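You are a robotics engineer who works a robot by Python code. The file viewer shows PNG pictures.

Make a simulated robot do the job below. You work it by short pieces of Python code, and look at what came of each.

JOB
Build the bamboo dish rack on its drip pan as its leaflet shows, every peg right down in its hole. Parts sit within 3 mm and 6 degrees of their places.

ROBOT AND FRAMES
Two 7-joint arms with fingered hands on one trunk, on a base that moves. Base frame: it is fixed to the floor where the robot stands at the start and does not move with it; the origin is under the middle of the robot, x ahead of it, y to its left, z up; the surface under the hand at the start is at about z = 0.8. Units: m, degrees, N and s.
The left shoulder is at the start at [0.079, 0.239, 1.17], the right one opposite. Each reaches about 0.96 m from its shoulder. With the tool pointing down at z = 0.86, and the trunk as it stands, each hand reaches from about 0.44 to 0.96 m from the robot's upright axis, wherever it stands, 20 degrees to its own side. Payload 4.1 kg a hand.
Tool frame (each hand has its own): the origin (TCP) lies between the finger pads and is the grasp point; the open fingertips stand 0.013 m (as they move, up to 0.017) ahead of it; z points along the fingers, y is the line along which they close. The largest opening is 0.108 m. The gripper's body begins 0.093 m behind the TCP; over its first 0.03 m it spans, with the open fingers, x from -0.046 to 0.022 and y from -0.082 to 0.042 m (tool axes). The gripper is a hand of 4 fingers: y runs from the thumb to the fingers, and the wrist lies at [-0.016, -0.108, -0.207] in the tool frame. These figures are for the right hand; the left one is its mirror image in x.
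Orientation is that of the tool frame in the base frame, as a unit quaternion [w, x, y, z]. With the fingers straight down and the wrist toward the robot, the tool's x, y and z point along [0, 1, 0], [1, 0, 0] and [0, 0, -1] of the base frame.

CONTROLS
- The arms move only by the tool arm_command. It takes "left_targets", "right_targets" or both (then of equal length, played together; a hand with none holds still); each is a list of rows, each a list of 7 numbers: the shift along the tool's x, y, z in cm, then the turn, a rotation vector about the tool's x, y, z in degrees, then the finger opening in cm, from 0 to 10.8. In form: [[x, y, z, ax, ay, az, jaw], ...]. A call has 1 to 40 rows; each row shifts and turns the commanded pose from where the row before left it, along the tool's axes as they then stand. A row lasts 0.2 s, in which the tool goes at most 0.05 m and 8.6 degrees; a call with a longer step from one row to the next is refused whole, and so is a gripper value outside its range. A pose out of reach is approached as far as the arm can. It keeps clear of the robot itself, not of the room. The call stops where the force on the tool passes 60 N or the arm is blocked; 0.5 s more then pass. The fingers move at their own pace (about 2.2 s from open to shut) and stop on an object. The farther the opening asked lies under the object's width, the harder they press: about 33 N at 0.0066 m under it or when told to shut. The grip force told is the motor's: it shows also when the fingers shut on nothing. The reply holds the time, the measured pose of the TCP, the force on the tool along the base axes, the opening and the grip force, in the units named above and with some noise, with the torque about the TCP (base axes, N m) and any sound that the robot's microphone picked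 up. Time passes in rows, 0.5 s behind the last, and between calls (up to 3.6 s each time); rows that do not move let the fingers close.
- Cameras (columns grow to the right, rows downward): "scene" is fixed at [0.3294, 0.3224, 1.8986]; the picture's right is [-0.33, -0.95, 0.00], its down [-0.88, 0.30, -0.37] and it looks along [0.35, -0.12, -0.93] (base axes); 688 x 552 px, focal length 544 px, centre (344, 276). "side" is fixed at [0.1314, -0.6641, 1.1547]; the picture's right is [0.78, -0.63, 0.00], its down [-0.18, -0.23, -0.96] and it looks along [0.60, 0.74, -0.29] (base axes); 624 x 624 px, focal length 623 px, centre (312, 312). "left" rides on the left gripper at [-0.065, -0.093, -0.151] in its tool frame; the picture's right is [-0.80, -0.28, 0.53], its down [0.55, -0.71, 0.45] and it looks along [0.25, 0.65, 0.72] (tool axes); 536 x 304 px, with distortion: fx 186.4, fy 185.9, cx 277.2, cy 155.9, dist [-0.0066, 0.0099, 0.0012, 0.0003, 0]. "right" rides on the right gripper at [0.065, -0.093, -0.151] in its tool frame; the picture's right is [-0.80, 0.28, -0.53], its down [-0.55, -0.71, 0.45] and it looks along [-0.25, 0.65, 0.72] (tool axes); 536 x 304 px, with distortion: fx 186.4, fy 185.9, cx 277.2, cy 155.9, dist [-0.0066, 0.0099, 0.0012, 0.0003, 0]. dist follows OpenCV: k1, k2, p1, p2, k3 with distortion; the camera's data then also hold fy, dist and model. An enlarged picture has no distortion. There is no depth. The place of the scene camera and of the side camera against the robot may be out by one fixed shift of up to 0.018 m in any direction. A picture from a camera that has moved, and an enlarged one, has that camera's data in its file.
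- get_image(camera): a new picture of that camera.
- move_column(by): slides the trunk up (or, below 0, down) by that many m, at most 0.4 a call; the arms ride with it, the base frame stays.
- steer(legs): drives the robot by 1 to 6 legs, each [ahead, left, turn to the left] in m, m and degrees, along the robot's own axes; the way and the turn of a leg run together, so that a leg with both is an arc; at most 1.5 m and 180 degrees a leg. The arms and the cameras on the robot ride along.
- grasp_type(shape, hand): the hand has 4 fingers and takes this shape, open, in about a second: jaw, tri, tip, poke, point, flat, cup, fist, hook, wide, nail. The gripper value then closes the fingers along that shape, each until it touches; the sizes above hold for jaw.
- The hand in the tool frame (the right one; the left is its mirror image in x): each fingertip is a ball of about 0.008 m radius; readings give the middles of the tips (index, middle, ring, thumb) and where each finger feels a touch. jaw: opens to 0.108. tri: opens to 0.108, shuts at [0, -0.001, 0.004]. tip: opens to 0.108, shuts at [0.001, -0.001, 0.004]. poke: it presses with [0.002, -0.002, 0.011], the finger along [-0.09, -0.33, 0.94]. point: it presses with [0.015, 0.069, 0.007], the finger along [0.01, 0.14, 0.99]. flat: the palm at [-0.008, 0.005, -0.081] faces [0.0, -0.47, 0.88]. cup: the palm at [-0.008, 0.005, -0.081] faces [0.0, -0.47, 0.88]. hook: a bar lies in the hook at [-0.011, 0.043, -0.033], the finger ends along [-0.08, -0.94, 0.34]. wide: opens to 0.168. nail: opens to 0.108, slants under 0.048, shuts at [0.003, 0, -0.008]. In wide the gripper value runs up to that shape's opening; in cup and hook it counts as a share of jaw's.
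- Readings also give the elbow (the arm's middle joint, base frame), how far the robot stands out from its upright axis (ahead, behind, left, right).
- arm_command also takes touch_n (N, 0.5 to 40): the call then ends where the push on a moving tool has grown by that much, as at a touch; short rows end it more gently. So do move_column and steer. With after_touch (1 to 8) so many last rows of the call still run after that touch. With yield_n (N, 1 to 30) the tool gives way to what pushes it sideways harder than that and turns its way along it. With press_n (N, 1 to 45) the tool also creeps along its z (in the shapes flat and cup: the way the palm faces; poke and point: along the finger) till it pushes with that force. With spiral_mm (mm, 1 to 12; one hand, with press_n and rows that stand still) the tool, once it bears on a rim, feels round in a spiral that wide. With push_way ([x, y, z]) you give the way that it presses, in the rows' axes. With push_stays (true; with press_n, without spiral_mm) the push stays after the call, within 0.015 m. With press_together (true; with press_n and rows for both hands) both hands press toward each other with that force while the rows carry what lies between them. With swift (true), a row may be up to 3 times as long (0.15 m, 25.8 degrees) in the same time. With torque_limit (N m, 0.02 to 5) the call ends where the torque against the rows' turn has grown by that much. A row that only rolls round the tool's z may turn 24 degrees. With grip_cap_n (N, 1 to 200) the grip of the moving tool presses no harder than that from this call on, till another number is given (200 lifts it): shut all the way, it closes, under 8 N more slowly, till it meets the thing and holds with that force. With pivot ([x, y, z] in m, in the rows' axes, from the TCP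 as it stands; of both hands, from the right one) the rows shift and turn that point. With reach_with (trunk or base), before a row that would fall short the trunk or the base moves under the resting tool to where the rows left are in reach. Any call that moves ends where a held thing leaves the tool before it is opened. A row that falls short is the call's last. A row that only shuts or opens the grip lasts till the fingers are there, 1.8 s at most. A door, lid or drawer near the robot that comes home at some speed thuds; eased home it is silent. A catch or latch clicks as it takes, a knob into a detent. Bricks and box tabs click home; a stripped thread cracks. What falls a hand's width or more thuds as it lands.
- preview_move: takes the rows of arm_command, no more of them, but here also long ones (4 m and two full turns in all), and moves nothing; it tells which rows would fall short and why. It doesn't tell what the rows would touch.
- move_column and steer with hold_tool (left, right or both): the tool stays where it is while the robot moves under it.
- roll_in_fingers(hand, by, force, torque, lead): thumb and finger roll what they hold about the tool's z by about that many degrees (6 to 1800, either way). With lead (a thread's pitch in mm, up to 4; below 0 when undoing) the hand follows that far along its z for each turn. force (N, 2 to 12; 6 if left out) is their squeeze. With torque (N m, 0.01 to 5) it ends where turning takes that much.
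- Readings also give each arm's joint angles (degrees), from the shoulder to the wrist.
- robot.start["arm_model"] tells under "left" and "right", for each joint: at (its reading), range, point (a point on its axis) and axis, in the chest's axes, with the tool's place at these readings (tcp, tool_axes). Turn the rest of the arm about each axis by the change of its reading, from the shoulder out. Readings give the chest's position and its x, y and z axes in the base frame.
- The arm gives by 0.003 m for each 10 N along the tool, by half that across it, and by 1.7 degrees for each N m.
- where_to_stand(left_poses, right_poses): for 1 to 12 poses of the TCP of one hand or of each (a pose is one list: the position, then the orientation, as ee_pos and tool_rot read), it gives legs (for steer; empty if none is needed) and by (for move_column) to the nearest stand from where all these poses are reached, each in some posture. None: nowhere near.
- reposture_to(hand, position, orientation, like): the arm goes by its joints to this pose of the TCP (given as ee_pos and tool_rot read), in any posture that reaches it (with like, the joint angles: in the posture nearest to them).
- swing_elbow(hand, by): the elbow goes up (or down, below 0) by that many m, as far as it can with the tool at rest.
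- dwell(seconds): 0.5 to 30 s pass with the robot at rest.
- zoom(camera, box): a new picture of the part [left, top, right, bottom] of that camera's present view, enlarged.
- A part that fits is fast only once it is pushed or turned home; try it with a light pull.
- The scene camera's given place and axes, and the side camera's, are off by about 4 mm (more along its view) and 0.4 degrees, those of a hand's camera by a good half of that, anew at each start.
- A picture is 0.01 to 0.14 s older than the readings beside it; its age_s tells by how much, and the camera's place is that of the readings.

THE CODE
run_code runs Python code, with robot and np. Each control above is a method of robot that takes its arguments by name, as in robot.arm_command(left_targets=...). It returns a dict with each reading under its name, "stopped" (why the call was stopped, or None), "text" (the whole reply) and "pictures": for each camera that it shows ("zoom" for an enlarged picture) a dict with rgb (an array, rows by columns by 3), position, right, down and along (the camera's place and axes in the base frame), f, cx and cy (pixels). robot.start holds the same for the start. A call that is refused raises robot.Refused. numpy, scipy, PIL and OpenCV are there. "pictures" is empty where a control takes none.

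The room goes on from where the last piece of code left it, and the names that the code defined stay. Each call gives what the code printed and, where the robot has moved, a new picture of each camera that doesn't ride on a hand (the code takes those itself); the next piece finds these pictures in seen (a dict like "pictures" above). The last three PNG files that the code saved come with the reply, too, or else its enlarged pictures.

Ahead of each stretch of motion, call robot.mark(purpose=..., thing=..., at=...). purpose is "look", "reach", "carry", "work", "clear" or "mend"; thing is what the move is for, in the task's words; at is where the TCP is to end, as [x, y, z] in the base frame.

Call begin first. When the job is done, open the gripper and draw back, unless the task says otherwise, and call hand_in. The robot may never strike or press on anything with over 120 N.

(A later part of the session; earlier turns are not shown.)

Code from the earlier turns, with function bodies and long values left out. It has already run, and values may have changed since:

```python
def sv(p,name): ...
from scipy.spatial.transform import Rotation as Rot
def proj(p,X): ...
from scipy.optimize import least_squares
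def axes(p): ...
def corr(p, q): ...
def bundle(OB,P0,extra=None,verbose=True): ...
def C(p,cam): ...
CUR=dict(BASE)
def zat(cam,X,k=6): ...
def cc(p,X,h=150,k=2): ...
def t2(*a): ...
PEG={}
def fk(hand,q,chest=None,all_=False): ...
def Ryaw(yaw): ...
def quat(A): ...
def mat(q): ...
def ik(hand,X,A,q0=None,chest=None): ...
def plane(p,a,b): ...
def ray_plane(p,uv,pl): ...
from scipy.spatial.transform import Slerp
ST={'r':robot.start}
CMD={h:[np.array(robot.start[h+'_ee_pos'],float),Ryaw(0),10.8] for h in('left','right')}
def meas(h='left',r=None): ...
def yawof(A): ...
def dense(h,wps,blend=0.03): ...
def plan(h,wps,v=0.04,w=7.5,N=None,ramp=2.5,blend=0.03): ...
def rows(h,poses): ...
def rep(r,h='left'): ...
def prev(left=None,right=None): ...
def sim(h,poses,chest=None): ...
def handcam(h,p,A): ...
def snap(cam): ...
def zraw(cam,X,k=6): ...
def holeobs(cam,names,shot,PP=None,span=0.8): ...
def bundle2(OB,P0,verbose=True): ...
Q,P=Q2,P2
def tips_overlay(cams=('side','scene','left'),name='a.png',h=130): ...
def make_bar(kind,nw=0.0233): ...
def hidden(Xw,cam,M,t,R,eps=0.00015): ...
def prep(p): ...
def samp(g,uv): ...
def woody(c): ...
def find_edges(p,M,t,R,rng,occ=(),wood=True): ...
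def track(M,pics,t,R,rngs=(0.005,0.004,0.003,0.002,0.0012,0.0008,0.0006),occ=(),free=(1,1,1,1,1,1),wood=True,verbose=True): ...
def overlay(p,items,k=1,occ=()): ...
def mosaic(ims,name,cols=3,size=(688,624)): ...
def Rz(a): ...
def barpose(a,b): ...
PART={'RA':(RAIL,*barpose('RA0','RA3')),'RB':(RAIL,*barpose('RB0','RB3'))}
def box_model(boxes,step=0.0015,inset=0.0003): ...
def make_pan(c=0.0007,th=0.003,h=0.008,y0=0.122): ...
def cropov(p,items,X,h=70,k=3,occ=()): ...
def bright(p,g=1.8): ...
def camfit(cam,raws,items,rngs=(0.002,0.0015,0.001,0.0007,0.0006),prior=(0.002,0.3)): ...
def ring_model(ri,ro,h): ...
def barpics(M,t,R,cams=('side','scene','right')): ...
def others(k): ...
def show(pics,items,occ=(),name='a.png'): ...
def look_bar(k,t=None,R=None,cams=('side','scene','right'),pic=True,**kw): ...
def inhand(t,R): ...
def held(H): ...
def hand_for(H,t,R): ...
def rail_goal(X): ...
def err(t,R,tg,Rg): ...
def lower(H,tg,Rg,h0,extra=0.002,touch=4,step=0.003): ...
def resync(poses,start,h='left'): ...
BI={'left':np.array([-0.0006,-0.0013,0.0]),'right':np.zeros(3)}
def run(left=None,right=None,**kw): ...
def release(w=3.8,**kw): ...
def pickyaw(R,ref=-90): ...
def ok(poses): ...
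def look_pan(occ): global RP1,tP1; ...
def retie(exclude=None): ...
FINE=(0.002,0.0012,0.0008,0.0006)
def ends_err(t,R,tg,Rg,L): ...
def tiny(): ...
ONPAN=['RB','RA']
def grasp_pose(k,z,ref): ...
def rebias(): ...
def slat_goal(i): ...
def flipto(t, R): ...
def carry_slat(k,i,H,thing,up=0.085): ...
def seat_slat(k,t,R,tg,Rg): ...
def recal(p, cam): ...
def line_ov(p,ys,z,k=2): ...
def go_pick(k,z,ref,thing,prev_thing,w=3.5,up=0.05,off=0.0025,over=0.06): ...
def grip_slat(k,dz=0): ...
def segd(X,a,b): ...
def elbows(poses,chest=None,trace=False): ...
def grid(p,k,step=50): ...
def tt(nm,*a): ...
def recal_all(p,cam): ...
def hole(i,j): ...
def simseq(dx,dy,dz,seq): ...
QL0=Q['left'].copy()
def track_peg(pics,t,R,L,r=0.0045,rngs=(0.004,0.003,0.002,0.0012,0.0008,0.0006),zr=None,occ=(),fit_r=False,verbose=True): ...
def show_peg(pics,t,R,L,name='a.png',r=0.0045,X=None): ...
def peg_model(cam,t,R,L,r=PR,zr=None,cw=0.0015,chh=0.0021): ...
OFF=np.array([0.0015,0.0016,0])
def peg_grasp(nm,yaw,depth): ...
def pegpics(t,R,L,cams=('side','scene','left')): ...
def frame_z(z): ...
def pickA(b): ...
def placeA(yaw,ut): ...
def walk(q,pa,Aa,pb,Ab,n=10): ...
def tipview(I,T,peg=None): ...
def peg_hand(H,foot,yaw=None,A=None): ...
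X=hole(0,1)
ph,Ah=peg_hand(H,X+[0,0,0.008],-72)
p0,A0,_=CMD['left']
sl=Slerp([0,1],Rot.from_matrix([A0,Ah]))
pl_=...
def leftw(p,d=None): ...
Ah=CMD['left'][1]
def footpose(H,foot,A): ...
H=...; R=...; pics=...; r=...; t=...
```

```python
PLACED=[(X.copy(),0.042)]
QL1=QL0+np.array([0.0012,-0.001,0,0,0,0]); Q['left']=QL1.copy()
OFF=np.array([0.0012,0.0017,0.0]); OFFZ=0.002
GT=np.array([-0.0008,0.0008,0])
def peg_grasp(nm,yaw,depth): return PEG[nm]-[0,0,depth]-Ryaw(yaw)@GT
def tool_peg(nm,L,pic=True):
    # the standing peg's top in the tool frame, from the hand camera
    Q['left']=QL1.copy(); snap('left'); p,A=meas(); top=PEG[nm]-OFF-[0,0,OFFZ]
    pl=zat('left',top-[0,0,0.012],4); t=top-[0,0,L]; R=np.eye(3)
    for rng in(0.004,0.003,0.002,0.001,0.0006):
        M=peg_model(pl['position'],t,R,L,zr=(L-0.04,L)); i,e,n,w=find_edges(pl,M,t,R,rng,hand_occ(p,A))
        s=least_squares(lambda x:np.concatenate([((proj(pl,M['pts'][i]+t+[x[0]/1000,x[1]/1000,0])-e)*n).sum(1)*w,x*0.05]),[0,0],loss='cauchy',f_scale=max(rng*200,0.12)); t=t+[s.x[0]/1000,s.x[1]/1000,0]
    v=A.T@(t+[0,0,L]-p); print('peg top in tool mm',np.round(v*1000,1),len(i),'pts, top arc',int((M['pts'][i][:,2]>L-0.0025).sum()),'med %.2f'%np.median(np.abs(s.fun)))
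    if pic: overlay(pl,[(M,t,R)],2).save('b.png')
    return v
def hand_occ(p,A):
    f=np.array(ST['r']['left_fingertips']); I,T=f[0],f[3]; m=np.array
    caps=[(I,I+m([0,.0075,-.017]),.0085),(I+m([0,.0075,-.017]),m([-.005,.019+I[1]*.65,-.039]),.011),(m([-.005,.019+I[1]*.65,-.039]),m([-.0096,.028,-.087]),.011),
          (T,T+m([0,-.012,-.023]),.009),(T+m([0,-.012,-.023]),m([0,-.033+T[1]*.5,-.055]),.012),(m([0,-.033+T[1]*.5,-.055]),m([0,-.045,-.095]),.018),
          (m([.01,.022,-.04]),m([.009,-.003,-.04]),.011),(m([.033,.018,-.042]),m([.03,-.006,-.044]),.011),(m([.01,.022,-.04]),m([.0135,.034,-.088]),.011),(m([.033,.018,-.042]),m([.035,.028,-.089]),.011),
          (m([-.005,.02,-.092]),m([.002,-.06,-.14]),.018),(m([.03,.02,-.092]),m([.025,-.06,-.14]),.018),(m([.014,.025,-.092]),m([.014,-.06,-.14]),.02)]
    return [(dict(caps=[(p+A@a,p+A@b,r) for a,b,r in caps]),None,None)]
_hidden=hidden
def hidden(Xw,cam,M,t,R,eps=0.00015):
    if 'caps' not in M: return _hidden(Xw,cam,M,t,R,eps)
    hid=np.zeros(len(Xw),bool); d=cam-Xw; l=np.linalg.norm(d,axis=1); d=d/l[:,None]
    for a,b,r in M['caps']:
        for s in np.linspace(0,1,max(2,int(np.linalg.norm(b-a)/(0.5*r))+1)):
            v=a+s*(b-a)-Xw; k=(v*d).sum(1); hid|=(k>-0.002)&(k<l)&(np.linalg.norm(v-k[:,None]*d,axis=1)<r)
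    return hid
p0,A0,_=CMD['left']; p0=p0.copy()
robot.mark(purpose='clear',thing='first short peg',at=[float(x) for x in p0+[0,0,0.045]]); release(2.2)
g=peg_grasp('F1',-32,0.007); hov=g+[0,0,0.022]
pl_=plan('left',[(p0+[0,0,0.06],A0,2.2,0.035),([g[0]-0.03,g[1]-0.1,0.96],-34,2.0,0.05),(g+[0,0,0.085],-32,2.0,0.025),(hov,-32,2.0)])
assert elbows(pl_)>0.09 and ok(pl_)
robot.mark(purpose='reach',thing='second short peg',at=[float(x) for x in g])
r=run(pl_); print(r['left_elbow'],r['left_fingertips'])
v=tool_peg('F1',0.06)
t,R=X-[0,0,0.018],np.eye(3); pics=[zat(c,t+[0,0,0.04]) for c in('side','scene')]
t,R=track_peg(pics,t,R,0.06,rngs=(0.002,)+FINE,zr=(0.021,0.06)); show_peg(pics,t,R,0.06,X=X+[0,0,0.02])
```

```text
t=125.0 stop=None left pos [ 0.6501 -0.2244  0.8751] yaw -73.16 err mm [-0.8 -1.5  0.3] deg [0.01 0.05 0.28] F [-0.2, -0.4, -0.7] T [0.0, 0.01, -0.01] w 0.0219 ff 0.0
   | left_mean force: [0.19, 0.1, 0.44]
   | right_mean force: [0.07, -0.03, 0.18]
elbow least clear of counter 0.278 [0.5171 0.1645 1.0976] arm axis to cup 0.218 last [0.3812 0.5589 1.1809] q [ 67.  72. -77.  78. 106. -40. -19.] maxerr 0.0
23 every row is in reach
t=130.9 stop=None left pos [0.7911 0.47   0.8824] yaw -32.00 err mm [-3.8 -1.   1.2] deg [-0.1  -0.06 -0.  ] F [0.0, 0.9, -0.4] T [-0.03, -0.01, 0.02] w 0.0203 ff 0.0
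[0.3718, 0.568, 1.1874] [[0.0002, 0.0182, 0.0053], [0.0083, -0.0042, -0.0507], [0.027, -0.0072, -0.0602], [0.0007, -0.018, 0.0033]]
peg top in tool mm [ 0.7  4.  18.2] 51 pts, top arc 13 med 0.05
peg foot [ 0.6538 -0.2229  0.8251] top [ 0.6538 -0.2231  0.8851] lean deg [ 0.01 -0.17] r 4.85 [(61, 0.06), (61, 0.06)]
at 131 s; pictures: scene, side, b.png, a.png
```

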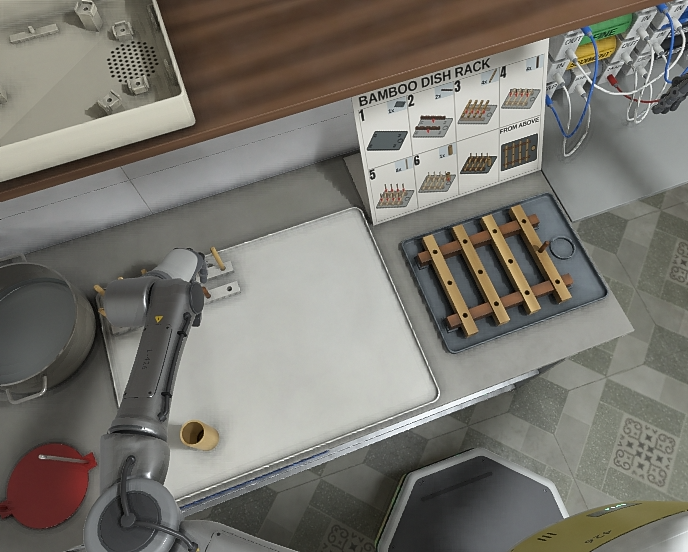

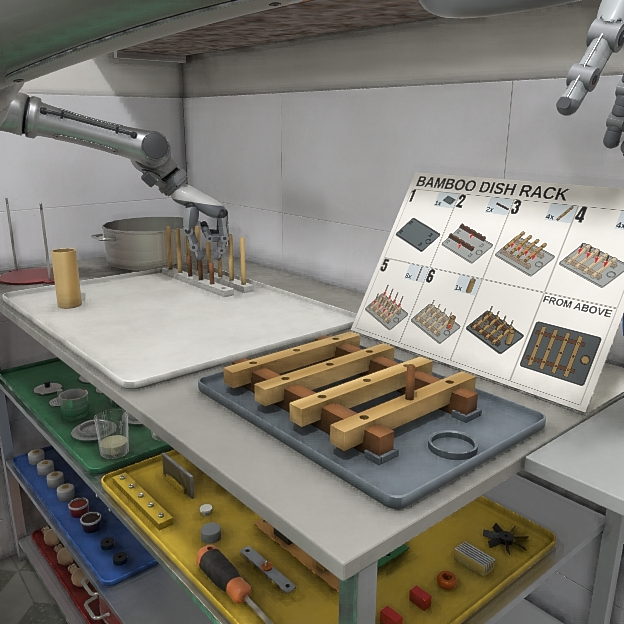

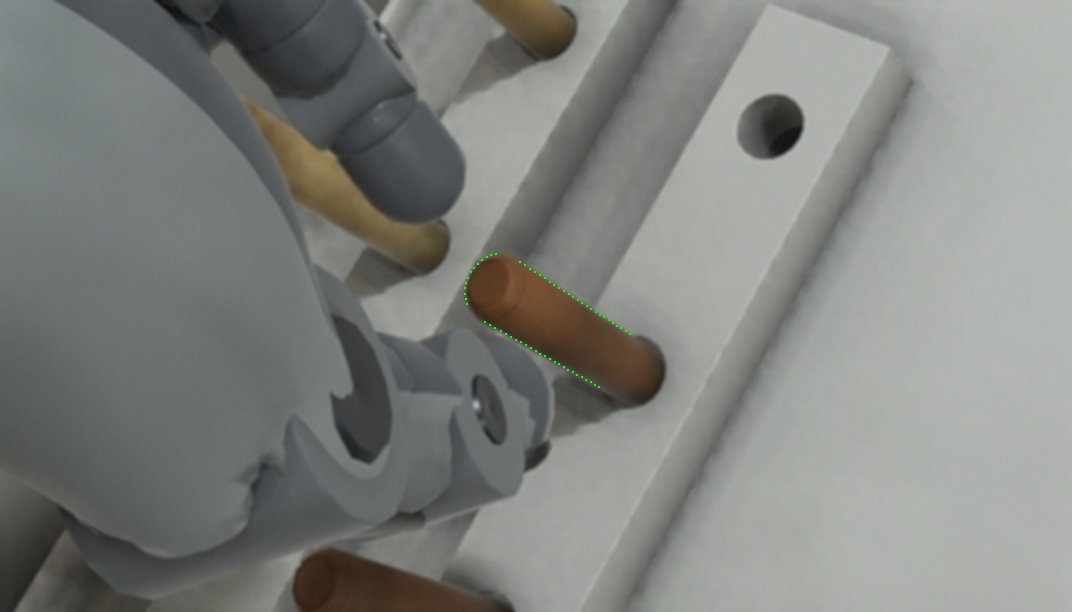

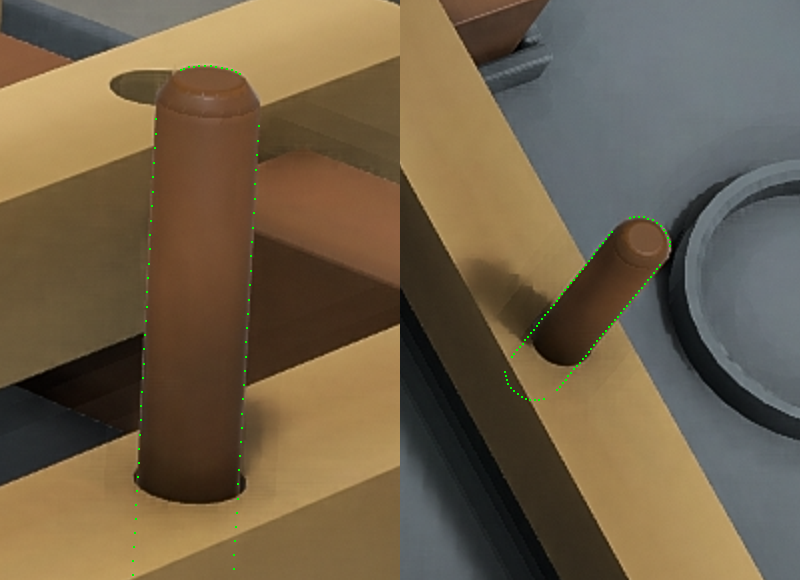

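```python
def grip_peg(v,depth=0.0052):
    p,A,j=CMD['left']; d=A@(np.array([v[0],v[1],0])-GT); dz=v[2]+depth
    ps=plan('left',[(p+d+[0,0,-0.4*dz],A,j,0.004),(p+d+[0,0,-dz],A,j)],v=0.014,ramp=1.5)
    r=run(ps+[(ps[-1][0],A,0.0)],grip_cap_n=7); print(r['left_fingertips']); return r
r=grip_peg(v)
def inhand_peg(t,R,L,zr,cams=('side','left'),pic=True,rngs=(0.004,0.003,0.002)+FINE):
    p,A=meas(); pw=p+OFF+[0,0,OFFZ]; pics=[]
    for c in cams:
        if c=='left': Q['left']=QL1.copy(); snap('left'); pics.append(leftw(zat('left',t+R[:,2]*L*0.45-OFF,4),OFF+[0,0,OFFZ]))
        else: pics.append(zat(c,t+R[:,2]*L*0.45))
    t,R=track_peg(pics,t,R,L,zr=zr,rngs=rngs,occ=hand_occ(pw,A))
    if pic: show_peg(pics,t,R,L)
    return t,R
t,R=inhand_peg(PEG['F1']-[0,0,0.06],np.eye(3),0.06,(0.017,0.06))
```

```text
t=133.0 stop=None left pos [0.7952 0.4686 0.8568] yaw -32.00 err mm [-3.2 -1.9 -0.9] deg [-0.1  -0.06 -0.  ] F [0.4, -0.7, 0.2] T [0.01, -0.02, -0.03] w 0.0061 ff 6.8
   | left_touch: [[-0.0007, 0.0034, 0.0042], -, -, [-0.0009, -0.0074, 0.0031]]
[[-0.0009, 0.008, 0.0043], [0.0089, -0.0035, -0.0528], [0.0273, -0.0072, -0.0623], [-0.0002, -0.0128, 0.0031]]
peg foot [0.7931 0.4703 0.8053] top [0.7947 0.4709 0.8652] lean deg [1.51 0.62] r 4.85 [(44, 0.31), (40, 0.05)]
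at 133 s; pictures: scene, side, a.png
```

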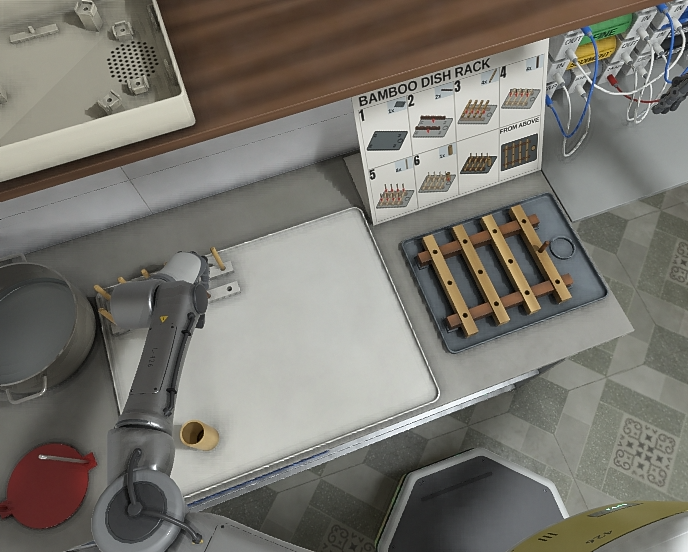

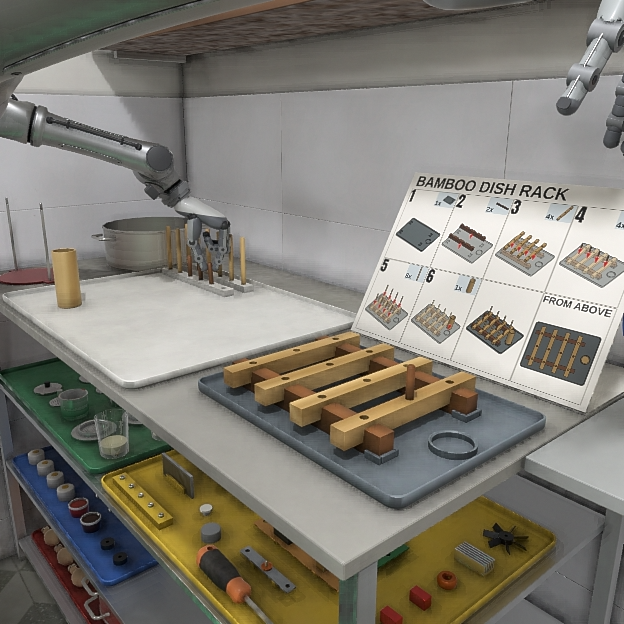

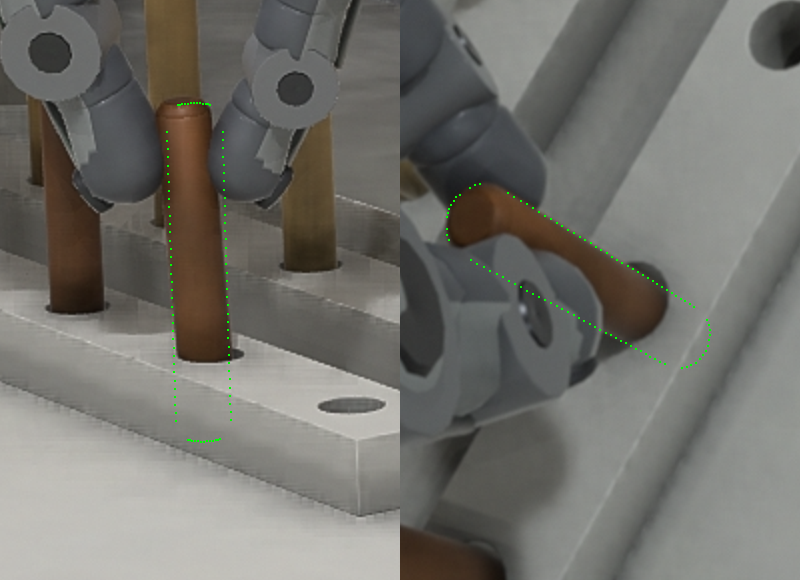

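```python
def tie_left(X):
    Q['left']=QL1.copy(); snap('left'); p,A=meas()
    cam=C(CUR['left'],'left'); Q['left']=QL1+np.concatenate([axes(cam).T@(OFF+[0,0,OFFZ]),[0,0,0]])
    raws=[zraw('left',X,3),zraw('left',X-0.07*A[:,0],3)]
    Q['left']=camfit('left',raws,[PART[k]+(True,) for k in ONPAN],rngs=(0.004,0.003,0.002,0.0012,0.0008,0.0006),prior=(0.002,0.15))
def look_peg(t,R,L,X,rngs=(0.006,0.004,0.003,0.002)+FINE,pic=True,cams=('side','left','right','scene')):
    p,A=meas(); occ=hand_occ(p+OFF+[0,0,OFFZ],A); tie_left(X)
    if 'right' in cams: retie()
    pics=[zat(c,t+R[:,2]*(L*0.5),{'left':4 if L<0.1 else 3,'right':6 if L<0.1 else 5}.get(c,6)) for c in cams]
    zr=(0 if t[2]>X[2] else X[2]-t[2]+0.003,L)
    t,R=track_peg(pics[:2],t,R,L,zr=zr,rngs=rngs,occ=occ)
    if len(pics)>2: track_peg(pics,t,R,L,zr=zr,rngs=(0.0008,0.0006),occ=occ)
    if pic: show_peg(pics,t,R,L)
    print('foot err mm',np.round((t-X)*1000,2)); return t,R
def nominal_H(nm,L):
    p,A,_=CMD['left']; f=np.array(ST['r']['left_fingertips']); c=(f[0]+f[3])/2
    pw=meas()[0]+OFF; xy=A.T@(pw-p)
    return np.array([c[0]+xy[0],c[1]+xy[1]+0.0003,p[2]-(PEG[nm][2]-L)]),np.diag([1.,-1,-1])
def carry_peg(nm,L,X,yaw,thing,lift,over=0.03,h=0.008):
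    H=nominal_H(nm,L); ph,Ah=peg_hand(H,X+[0,0,h],yaw); p0,A0,_=CMD['left']; p0=p0.copy()
    up=p0+[0,0,lift]
    pl_=plan('left',[(p0+[0,0,0.02],A0,0,0.0),(up,A0,0,lift-0.03),(ph+[0,0,over],Ah,0,over-0.005),(ph,Ah,0)],v=0.04,ramp=3.5)
    assert elbows(pl_)>0.09 and ok(pl_)
    robot.mark(purpose='carry',thing=thing,at=[float(x) for x in ph-[0,0,h+0.018]])
    r=run(pl_); print(r['left_elbow'],r['left_fingertips']); assert not r['stopped']
    return look_peg(*held(H),L,X)
X=hole(1,1); t,R=carry_peg('F1',0.06,X,-32,'second short peg',lift=0.075)
```

```text
elbow least clear of counter 0.314 [0.5326 0.2568 1.1345] arm axis to cup 0.206 last [0.5326 0.2568 1.1345] q [ 82.  20. -84. 101.  45. -67.  76.] maxerr 0.0
22 every row is in reach
t=138.6 stop=None left pos [ 0.6553 -0.1538  0.9041] yaw -32.00 err mm [-1.7 -0.7  1.5] deg [-0.1  -0.06 -0.  ] F [0.6, -0.8, -0.2] T [0.01, 0.02, 0.0] w 0.0047 ff 6.9
   | left_touch: [[-0.0003, 0.004, 0.0034], -, -, [-0.0014, -0.0066, 0.0035]]
[0.5362, 0.2604, 1.1482] [[-0.0022, 0.0077, 0.0056], [0.0087, -0.0023, -0.063], [0.0276, -0.0035, -0.0711], [0.0003, -0.0114, 0.0029]]
camfit left [-0.3068  1.4846  1.7154] [ 0.1319 -0.1143 -0.0708] med 0.0931460112893428 834
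camfit right [-0.6532 -1.0413  1.625 ] [-0.0094 -0.0623 -0.0668] med 0.05374438551501404 2364
peg foot [ 0.6547 -0.151   0.852 ] top [ 0.6554 -0.1527  0.9119] lean deg [ 0.63 -1.68] r 4.85 [(79, 0.07), (73, 0.04)]
peg foot [ 0.6545 -0.1509  0.852 ] top [ 0.6554 -0.1528  0.9119] lean deg [ 0.82 -1.81] r 4.85 [(79, 0.06), (74, 0.03), (69, 0.07), (34, 0.04)]
foot err mm [1.84 1.7  8.89]
at 139 s; pictures: scene, side, a.png
```

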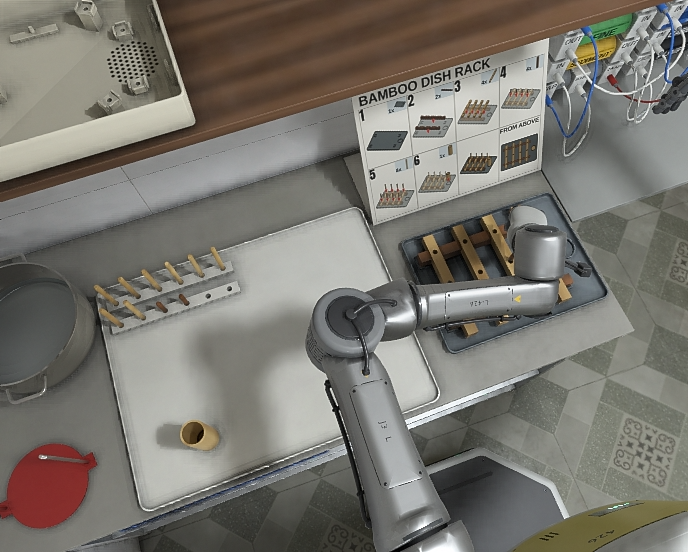

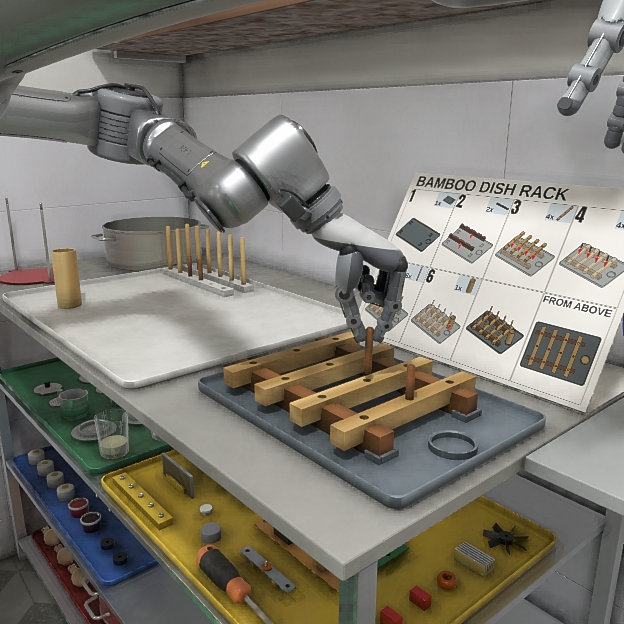

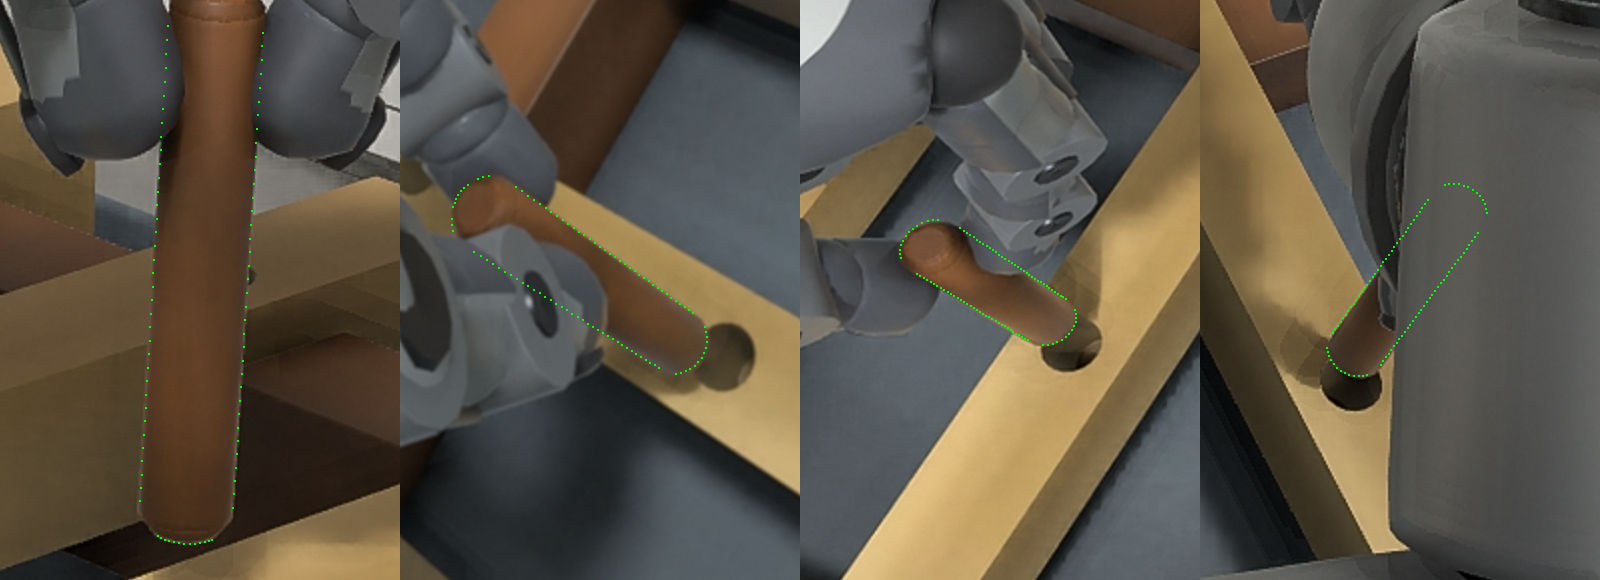

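```python
def insert_peg(t,R,L,X,depth,touch=3):
    H=inhand(t,R); _,Ah=peg_hand(H,X,A=CMD['left'][1]); h=t[2]-X[2]
    zs=[max(h*0.65,0.004),0.003,0.0005]+list(np.linspace(-0.0025,-depth-0.0025,int(np.ceil(depth/0.0042))+1))
    r=run([footpose(H,X+[0,0,z],Ah) for z in zs],touch_n=touch); print(r['left_fingertips'])
    p,A=meas(); t=X-[0,0,depth]; t[2]+=max(0,(p[2]-BI['left'][2])-(X[2]-depth-(Ah@H[0])[2])-0.002)
    t,R=look_peg(t,np.eye(3),L,X,rngs=(0.004,0.003,0.002)+FINE); return t,R
t,R=insert_peg(t,R,0.06,X,0.018)
```

```text
t=141.2 stop=stopped in row 9 (left hand): the force on the tool changed by as much as was asked; the commanded pose now lies on the row's line, as far along as the tool got left pos [ 0.6532 -0.1536  0.8769] yaw -32.09 err mm [-1.4 -0.3  3.6] deg [ 0.08 -0.26 -0.1 ] F [0.4, 1.5, 1.7] T [0.0, 0.04, 0.01] w 0.0043 ff 7.5
   | left_touch: [[-0.0008, 0.0036, 0.0041], -, -, [-0.0009, -0.0058, 0.0033]]
[[-0.0011, 0.0087, 0.005], [0.0087, -0.0023, -0.063], [0.0276, -0.0035, -0.0711], [0.0003, -0.0114, 0.0029]]
camfit left [-0.0912  1.1508  2.0368] [ 0.0292 -0.0216 -0.1858] med 0.0747370841910169 751
camfit right [-0.6505 -1.0428  1.751 ] [-0.0093 -0.0631 -0.0638] med 0.05734691364144952 2358
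peg foot [ 0.6528 -0.1528  0.8251] top [ 0.6547 -0.1533  0.885 ] lean deg [ 1.83 -0.42] r 4.85 [(40, 0.03), (37, 0.03)]
peg foot [ 0.6527 -0.1528  0.8251] top [ 0.6547 -0.1533  0.8851] lean deg [ 1.94 -0.4 ] r 4.85 [(40, 0.06), (37, 0.03), (35, 0.09), (0, None)]
foot err mm [ -0.07  -0.14 -17.99]
at 141 s; pictures: scene, side, a.png
```

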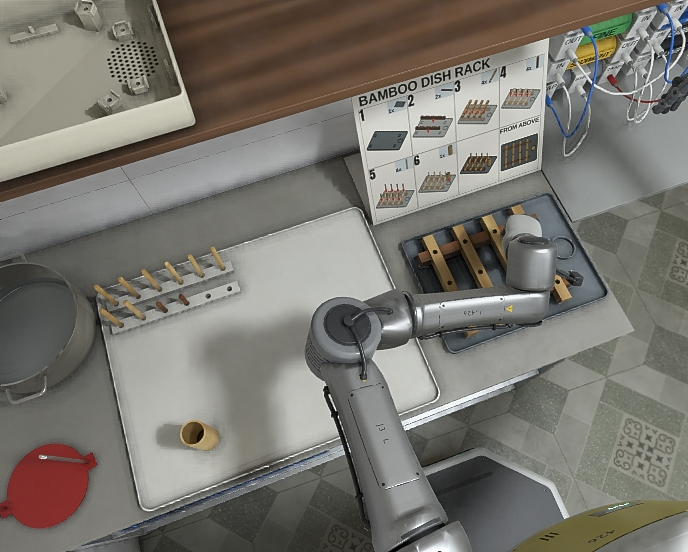

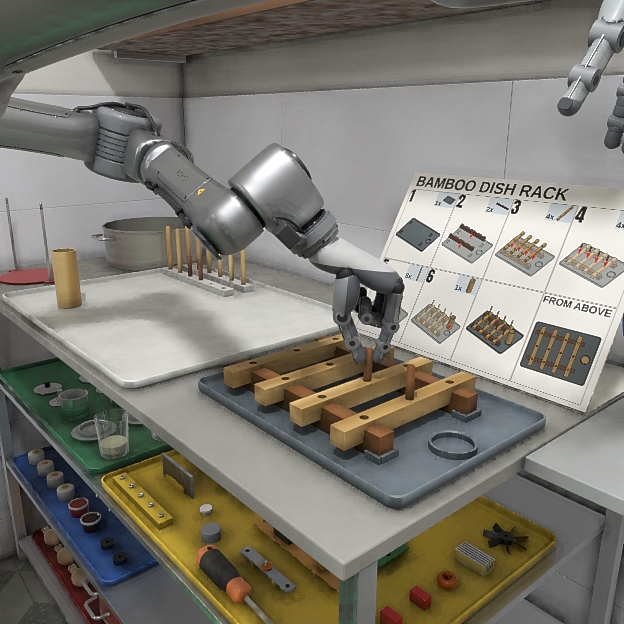

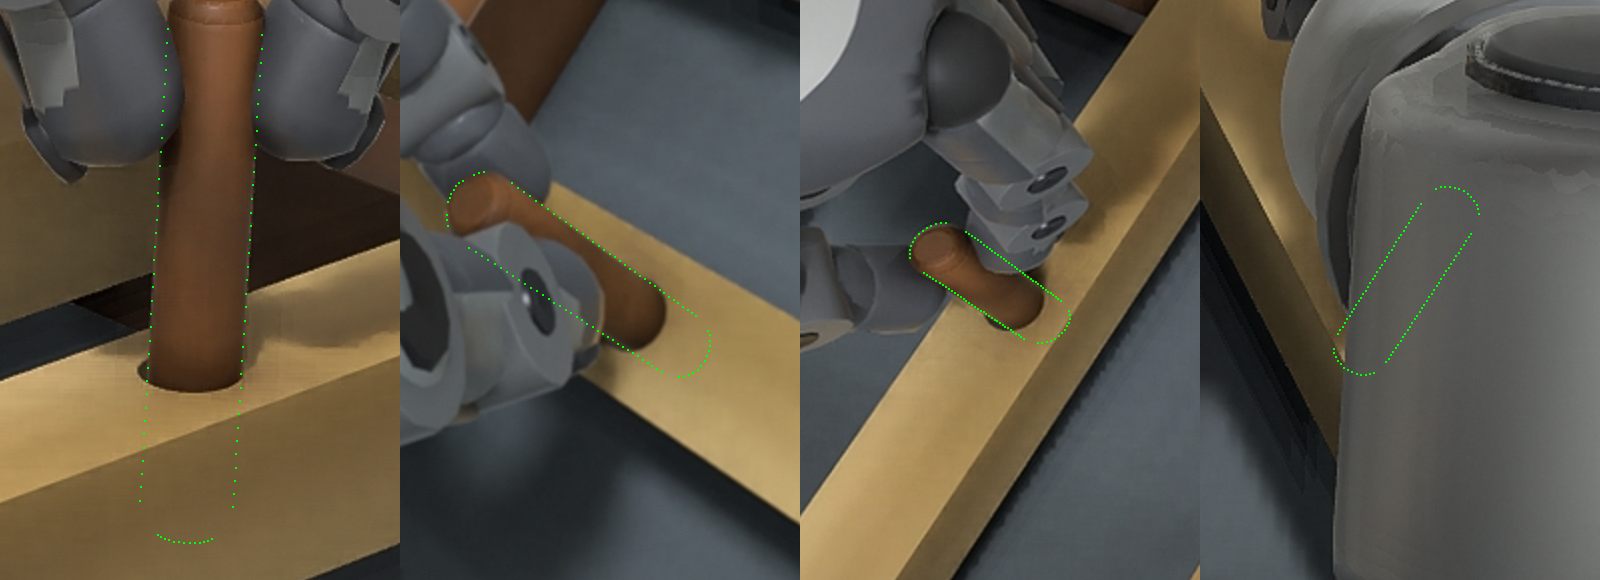

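```python
GT=np.array([-0.0008,-0.0007,0]); PRE=np.array([0.002,-0.0003,-0.0005])
def reach_peg(nm,yaw,thing,prev_thing,up=0.05,w=2.0,zt=0.955,depth=0.007):
    p0,A0,_=CMD['left']; p0=p0.copy()
    g=peg_grasp(nm,yaw,depth)+PRE; hov=g+[0,0,0.022]; top=np.array([g[0],g[1],max(zt,hov[2]+0.03)])
    CMD['left'][2]=w
    pl_=plan('left',[(p0+[0,0,up],A0,w,up-0.022),(top,yaw,w,0.028),(hov,yaw,w)],ramp=3); CMD['left'][2]=0
    assert elbows(pl_)>0.09 and ok(pl_)
    robot.mark(purpose='clear',thing=prev_thing,at=[float(x) for x in p0+[0,0,up]]); release(w)
    robot.mark(purpose='reach',thing=thing,at=[float(x) for x in g])
    r=run(pl_); print(r['left_elbow']); assert not r['stopped']
reach_peg('F2',-32,'third short peg','second short peg',up=0.06)
v=tool_peg('F2',0.06); assert np.linalg.norm(v[:2]-GT[:2])<0.005
r=grip_peg(v)
def pinch_ok(r):
    tc=[x for x in r['left_touch'] if not isinstance(x,str) and x is not None and len(x)==3]; print(r['left_touch'])
    f=np.array(r['left_fingertips']); return r['left_finger_force']>5 and r['left_gripper_width']>0.004 and abs(f[0][0]-f[3][0])<0.003
print(pinch_ok(r))
```

```text
elbow least clear of counter 0.306 [0.5308 0.2613 1.1256] arm axis to cup 0.218 last [0.3829 0.5583 1.1748] q [ 65.  71. -73.  69. 112. -44. -30.] maxerr 0.0
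23 every row is in reach
t=142.9 stop=None left pos [ 0.6539 -0.1541  0.8753] yaw -32.09 err mm [-0.7 -0.8 -0.9] deg [ 0.08 -0.26 -0.1 ] F [0.4, -0.3, 0.3] T [-0.01, 0.0, 0.0] w 0.018 ff 0.1
   | left_mean force: [-0.09, -0.05, 0.32]
   | right_mean force: [-0.02, 0.06, -0.08]
t=148.7 stop=None left pos [0.7924 0.5159 0.8795] yaw -31.85 err mm [-4.8  0.2 -1.2] deg [-0.3  -0.17  0.15] F [-0.5, 0.6, 0.0] T [0.0, 0.01, 0.0] w 0.018 ff 0.0
[0.374, 0.5663, 1.1855]
peg top in tool mm [-0.9  3.7 15.4] 58 pts, top arc 13 med 0.05
t=151.3 stop=None left pos [0.7963 0.5122 0.859 ] yaw -31.85 err mm [-4.5 -1.1 -1.1] deg [-0.36 -0.07  0.15] F [1.1, 0.6, 0.3] T [0.02, 0.04, 0.0] w 0.0073 ff 6.8
   | left_touch: [[-0.0014, 0.0044, 0.0044], -, -, [-0.0014, -0.0054, 0.0031]]
[[-0.001, 0.0092, 0.0042], [0.0084, -0.0041, -0.0536], [0.0275, -0.0079, -0.0611], [0.0002, -0.0118, 0.0033]]
[[-0.0014, 0.0044, 0.0044], None, None, [-0.0014, -0.0054, 0.0031]]
True
at 151 s; pictures: scene, side, b.png
```

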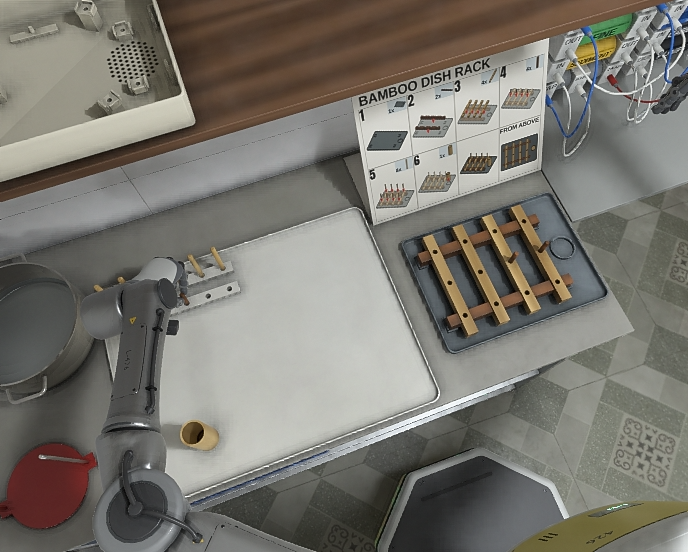

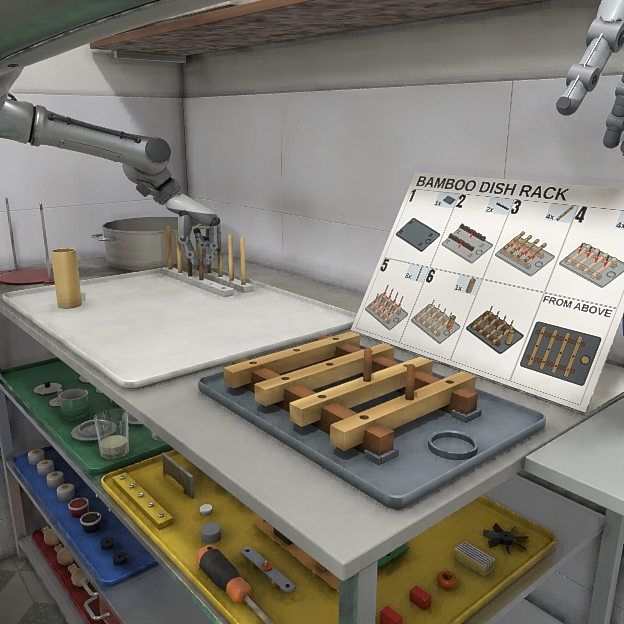

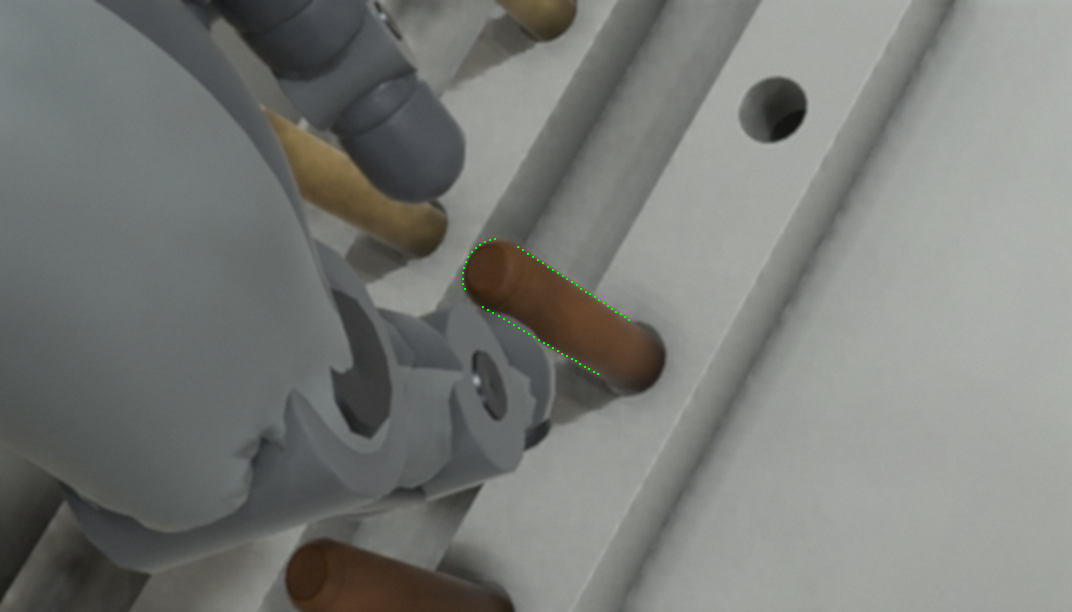

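```python
def place_peg(nm,L,X,yaw,thing,lift,depth,**kw):
    t,R=carry_peg(nm,L,X,yaw,thing,lift,**kw)
    if np.linalg.norm((t-X)[:2])<0.008 and np.hypot(*R[:2,2])<np.radians(6) and 0.003<t[2]-X[2]<0.014:
        t,R=insert_peg(t,R,L,X,depth)
    return t,R
X=hole(2,1); t,R=place_peg('F2',0.06,X,-32,'third short peg',0.075,0.018)
```

```text
elbow least clear of counter 0.318 [0.5265 0.3255 1.1383] arm axis to cup 0.209 last [0.5265 0.3255 1.1383] q [ 79.  30. -84. 110.  43. -67.  75.] maxerr 0.0
21 every row is in reach
t=156.7 stop=None left pos [ 0.6538 -0.0846  0.9045] yaw -31.85 err mm [-2.1 -1.  -0.5] deg [-0.1  -0.06  0.15] F [-0.8, -0.8, -0.2] T [-0.01, -0.01, 0.03] w 0.0067 ff 7.0
   | left_touch: [[-0.0016, 0.0039, 0.0039], -, -, [-0.0022, -0.0061, 0.0034]]
[0.5249, 0.3248, 1.1477] [[-0.0023, 0.0091, 0.0041], [0.0085, -0.0016, -0.0626], [0.0271, -0.0057, -0.0714], [-0.0015, -0.0116, 0.0028]]
camfit left [0.107  0.7255 1.9067] [-0.0284 -0.0108 -0.1437] med 0.0953879280681312 892
camfit right [-0.7505 -0.9048  1.5324] [ 0.0046 -0.0508 -0.0587] med 0.05259168550917793 2761
peg foot [ 0.6526 -0.082   0.8532] top [ 0.6538 -0.0845  0.9131] lean deg [ 1.1  -2.38] r 4.85 [(81, 0.05), (74, 0.05)]
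peg foot [ 0.6524 -0.0821  0.8531] top [ 0.6539 -0.0845  0.9131] lean deg [ 1.41 -2.25] r 4.85 [(80, 0.1), (74, 0.09), (75, 0.04), (0, None)]
foot err mm [ 1.06  0.74 10.06]
t=159.3 stop=stopped in row 9 (left hand): the force on the tool changed by as much as was asked; the commanded pose now lies on the row's line, as far along as the tool got left pos [ 0.6537 -0.0819  0.8772] yaw -31.82 err mm [-0.2  0.3  2.6] deg [ 0.12 -0.01  0.16] F [-0.1, 0.5, 1.0] T [0.01, 0.0, 0.0] w 0.0067 ff 6.7
   | left_touch: [[-0.0026, 0.0041, 0.0032], -, -, [-0.0018, -0.0066, 0.004]]
[[-0.0023, 0.0091, 0.0041], [0.0085, -0.0016, -0.0626], [0.0271, -0.0057, -0.0714], [-0.0015, -0.0116, 0.0028]]
camfit left [0.4713 0.9141 0.6629] [-0.0439 -0.0597  0.0117] med 0.07381965683589133 774
camfit right [-0.8923 -0.7998  1.4578] [ 0.0123 -0.0355 -0.0623] med 0.054764112663669595 2750
peg foot [ 0.6506 -0.0824  0.825 ] top [ 0.6522 -0.0825  0.885 ] lean deg [ 1.52 -0.14] r 4.85 [(47, 0.1), (39, 0.03)]
peg foot [ 0.6511 -0.0824  0.825 ] top [ 0.652  -0.0825  0.885 ] lean deg [ 0.87 -0.16] r 4.85 [(47, 0.19), (39, 0.04), (43, 0.09), (0, None)]
foot err mm [ -0.95   0.35 -18.1 ]
at 159 s; pictures: scene, side, a.png
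```

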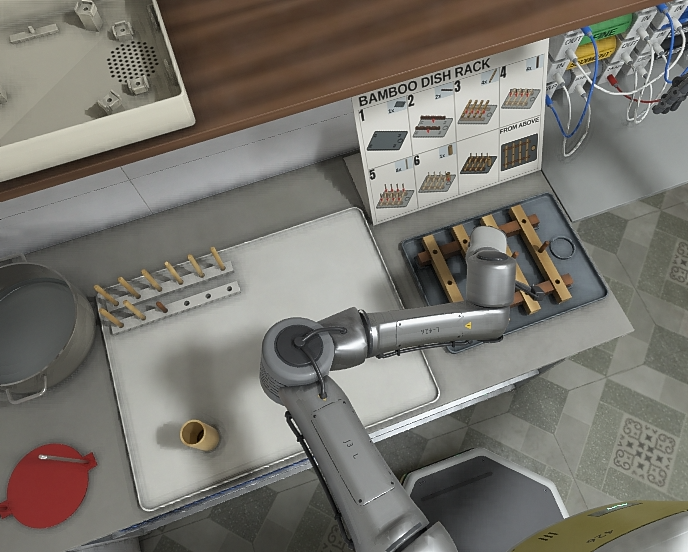

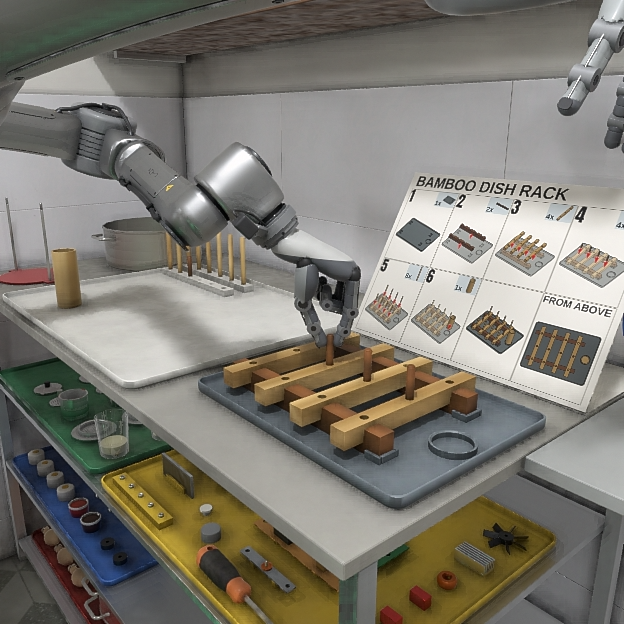

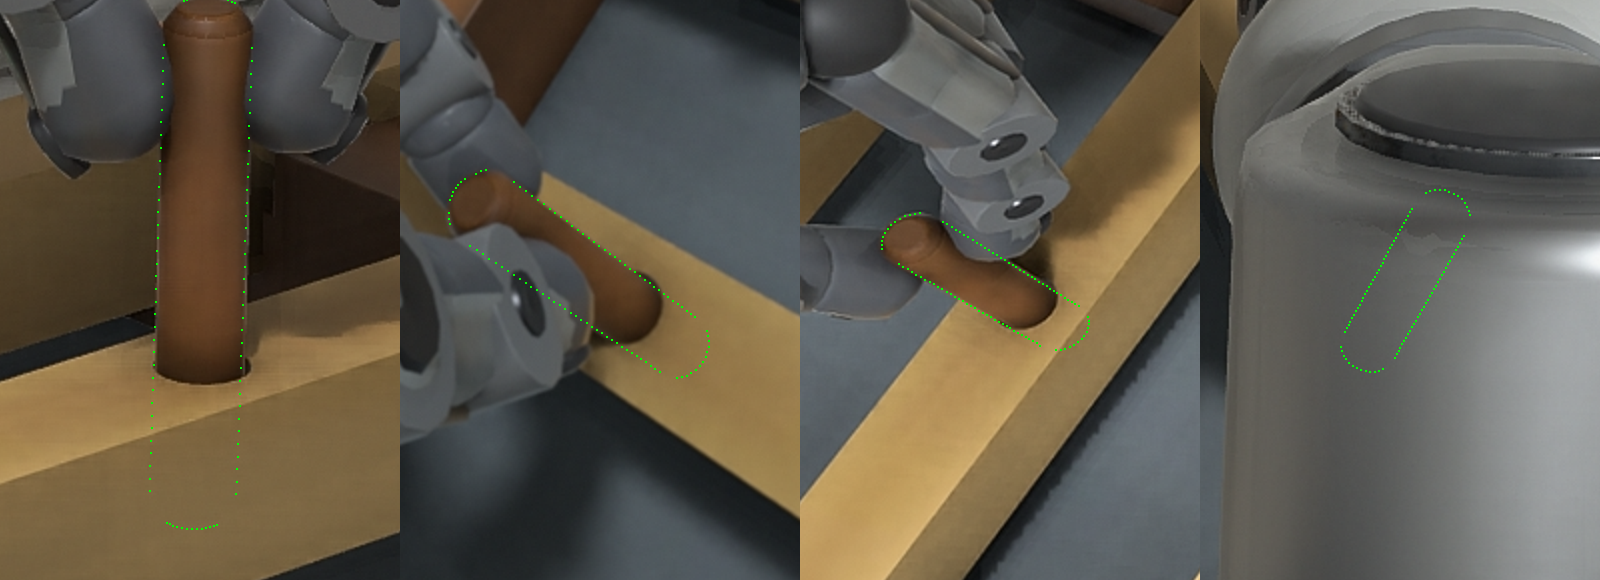

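```python
PRE=np.array([0.0045,-0.0015,0.0])
reach_peg('F3',-35,'fourth short peg','third short peg',up=0.06)
v=tool_peg('F3',0.06)
p,A=meas()
for k in('F4','B3','B2'): print(k,np.round(A.T@(PEG[k]-PEG['F3'])*1000+GT*1000,1))
sv(zat('side',PEG['F3']+[0,0,0.03]),'a.png')
```

```text
elbow least clear of counter 0.307 [0.5227 0.3339 1.1268] arm axis to cup 0.218 last [0.3962 0.5463 1.1629] q [ 65.  68. -69.  55. 120. -53. -45.] maxerr 0.0
23 every row is in reach
t=160.8 stop=None left pos [ 0.6528 -0.0826  0.8768] yaw -31.82 err mm [-1.1 -0.4 -1.1] deg [ 0.12 -0.01  0.16] F [0.7, -0.1, -0.5] T [0.0, -0.01, 0.02] w 0.0207 ff 0.0
   | left_mean force: [-0.09, 0.09, 0.39]
   | right_mean force: [0.17, 0.04, 0.05]
t=166.4 stop=None left pos [0.7946 0.5596 0.879 ] yaw -34.72 err mm [-3.8 -0.6 -2.3] deg [-0.05 -0.15  0.28] F [-0.7, -0.1, 0.1] T [-0.01, 0.01, 0.0] w 0.0207 ff 0.1
[0.386, 0.5591, 1.1709]
peg top in tool mm [ 0.2 -1.1 14.7] 50 pts, top arc 13 med 0.06
F4 [ 37.1 -27.5 -54.8]
B3 [ 29.   40.  -54.9]
B2 [ -8.4  66.9 -54.8]
at 166 s; pictures: scene, side, b.png, a.png
```

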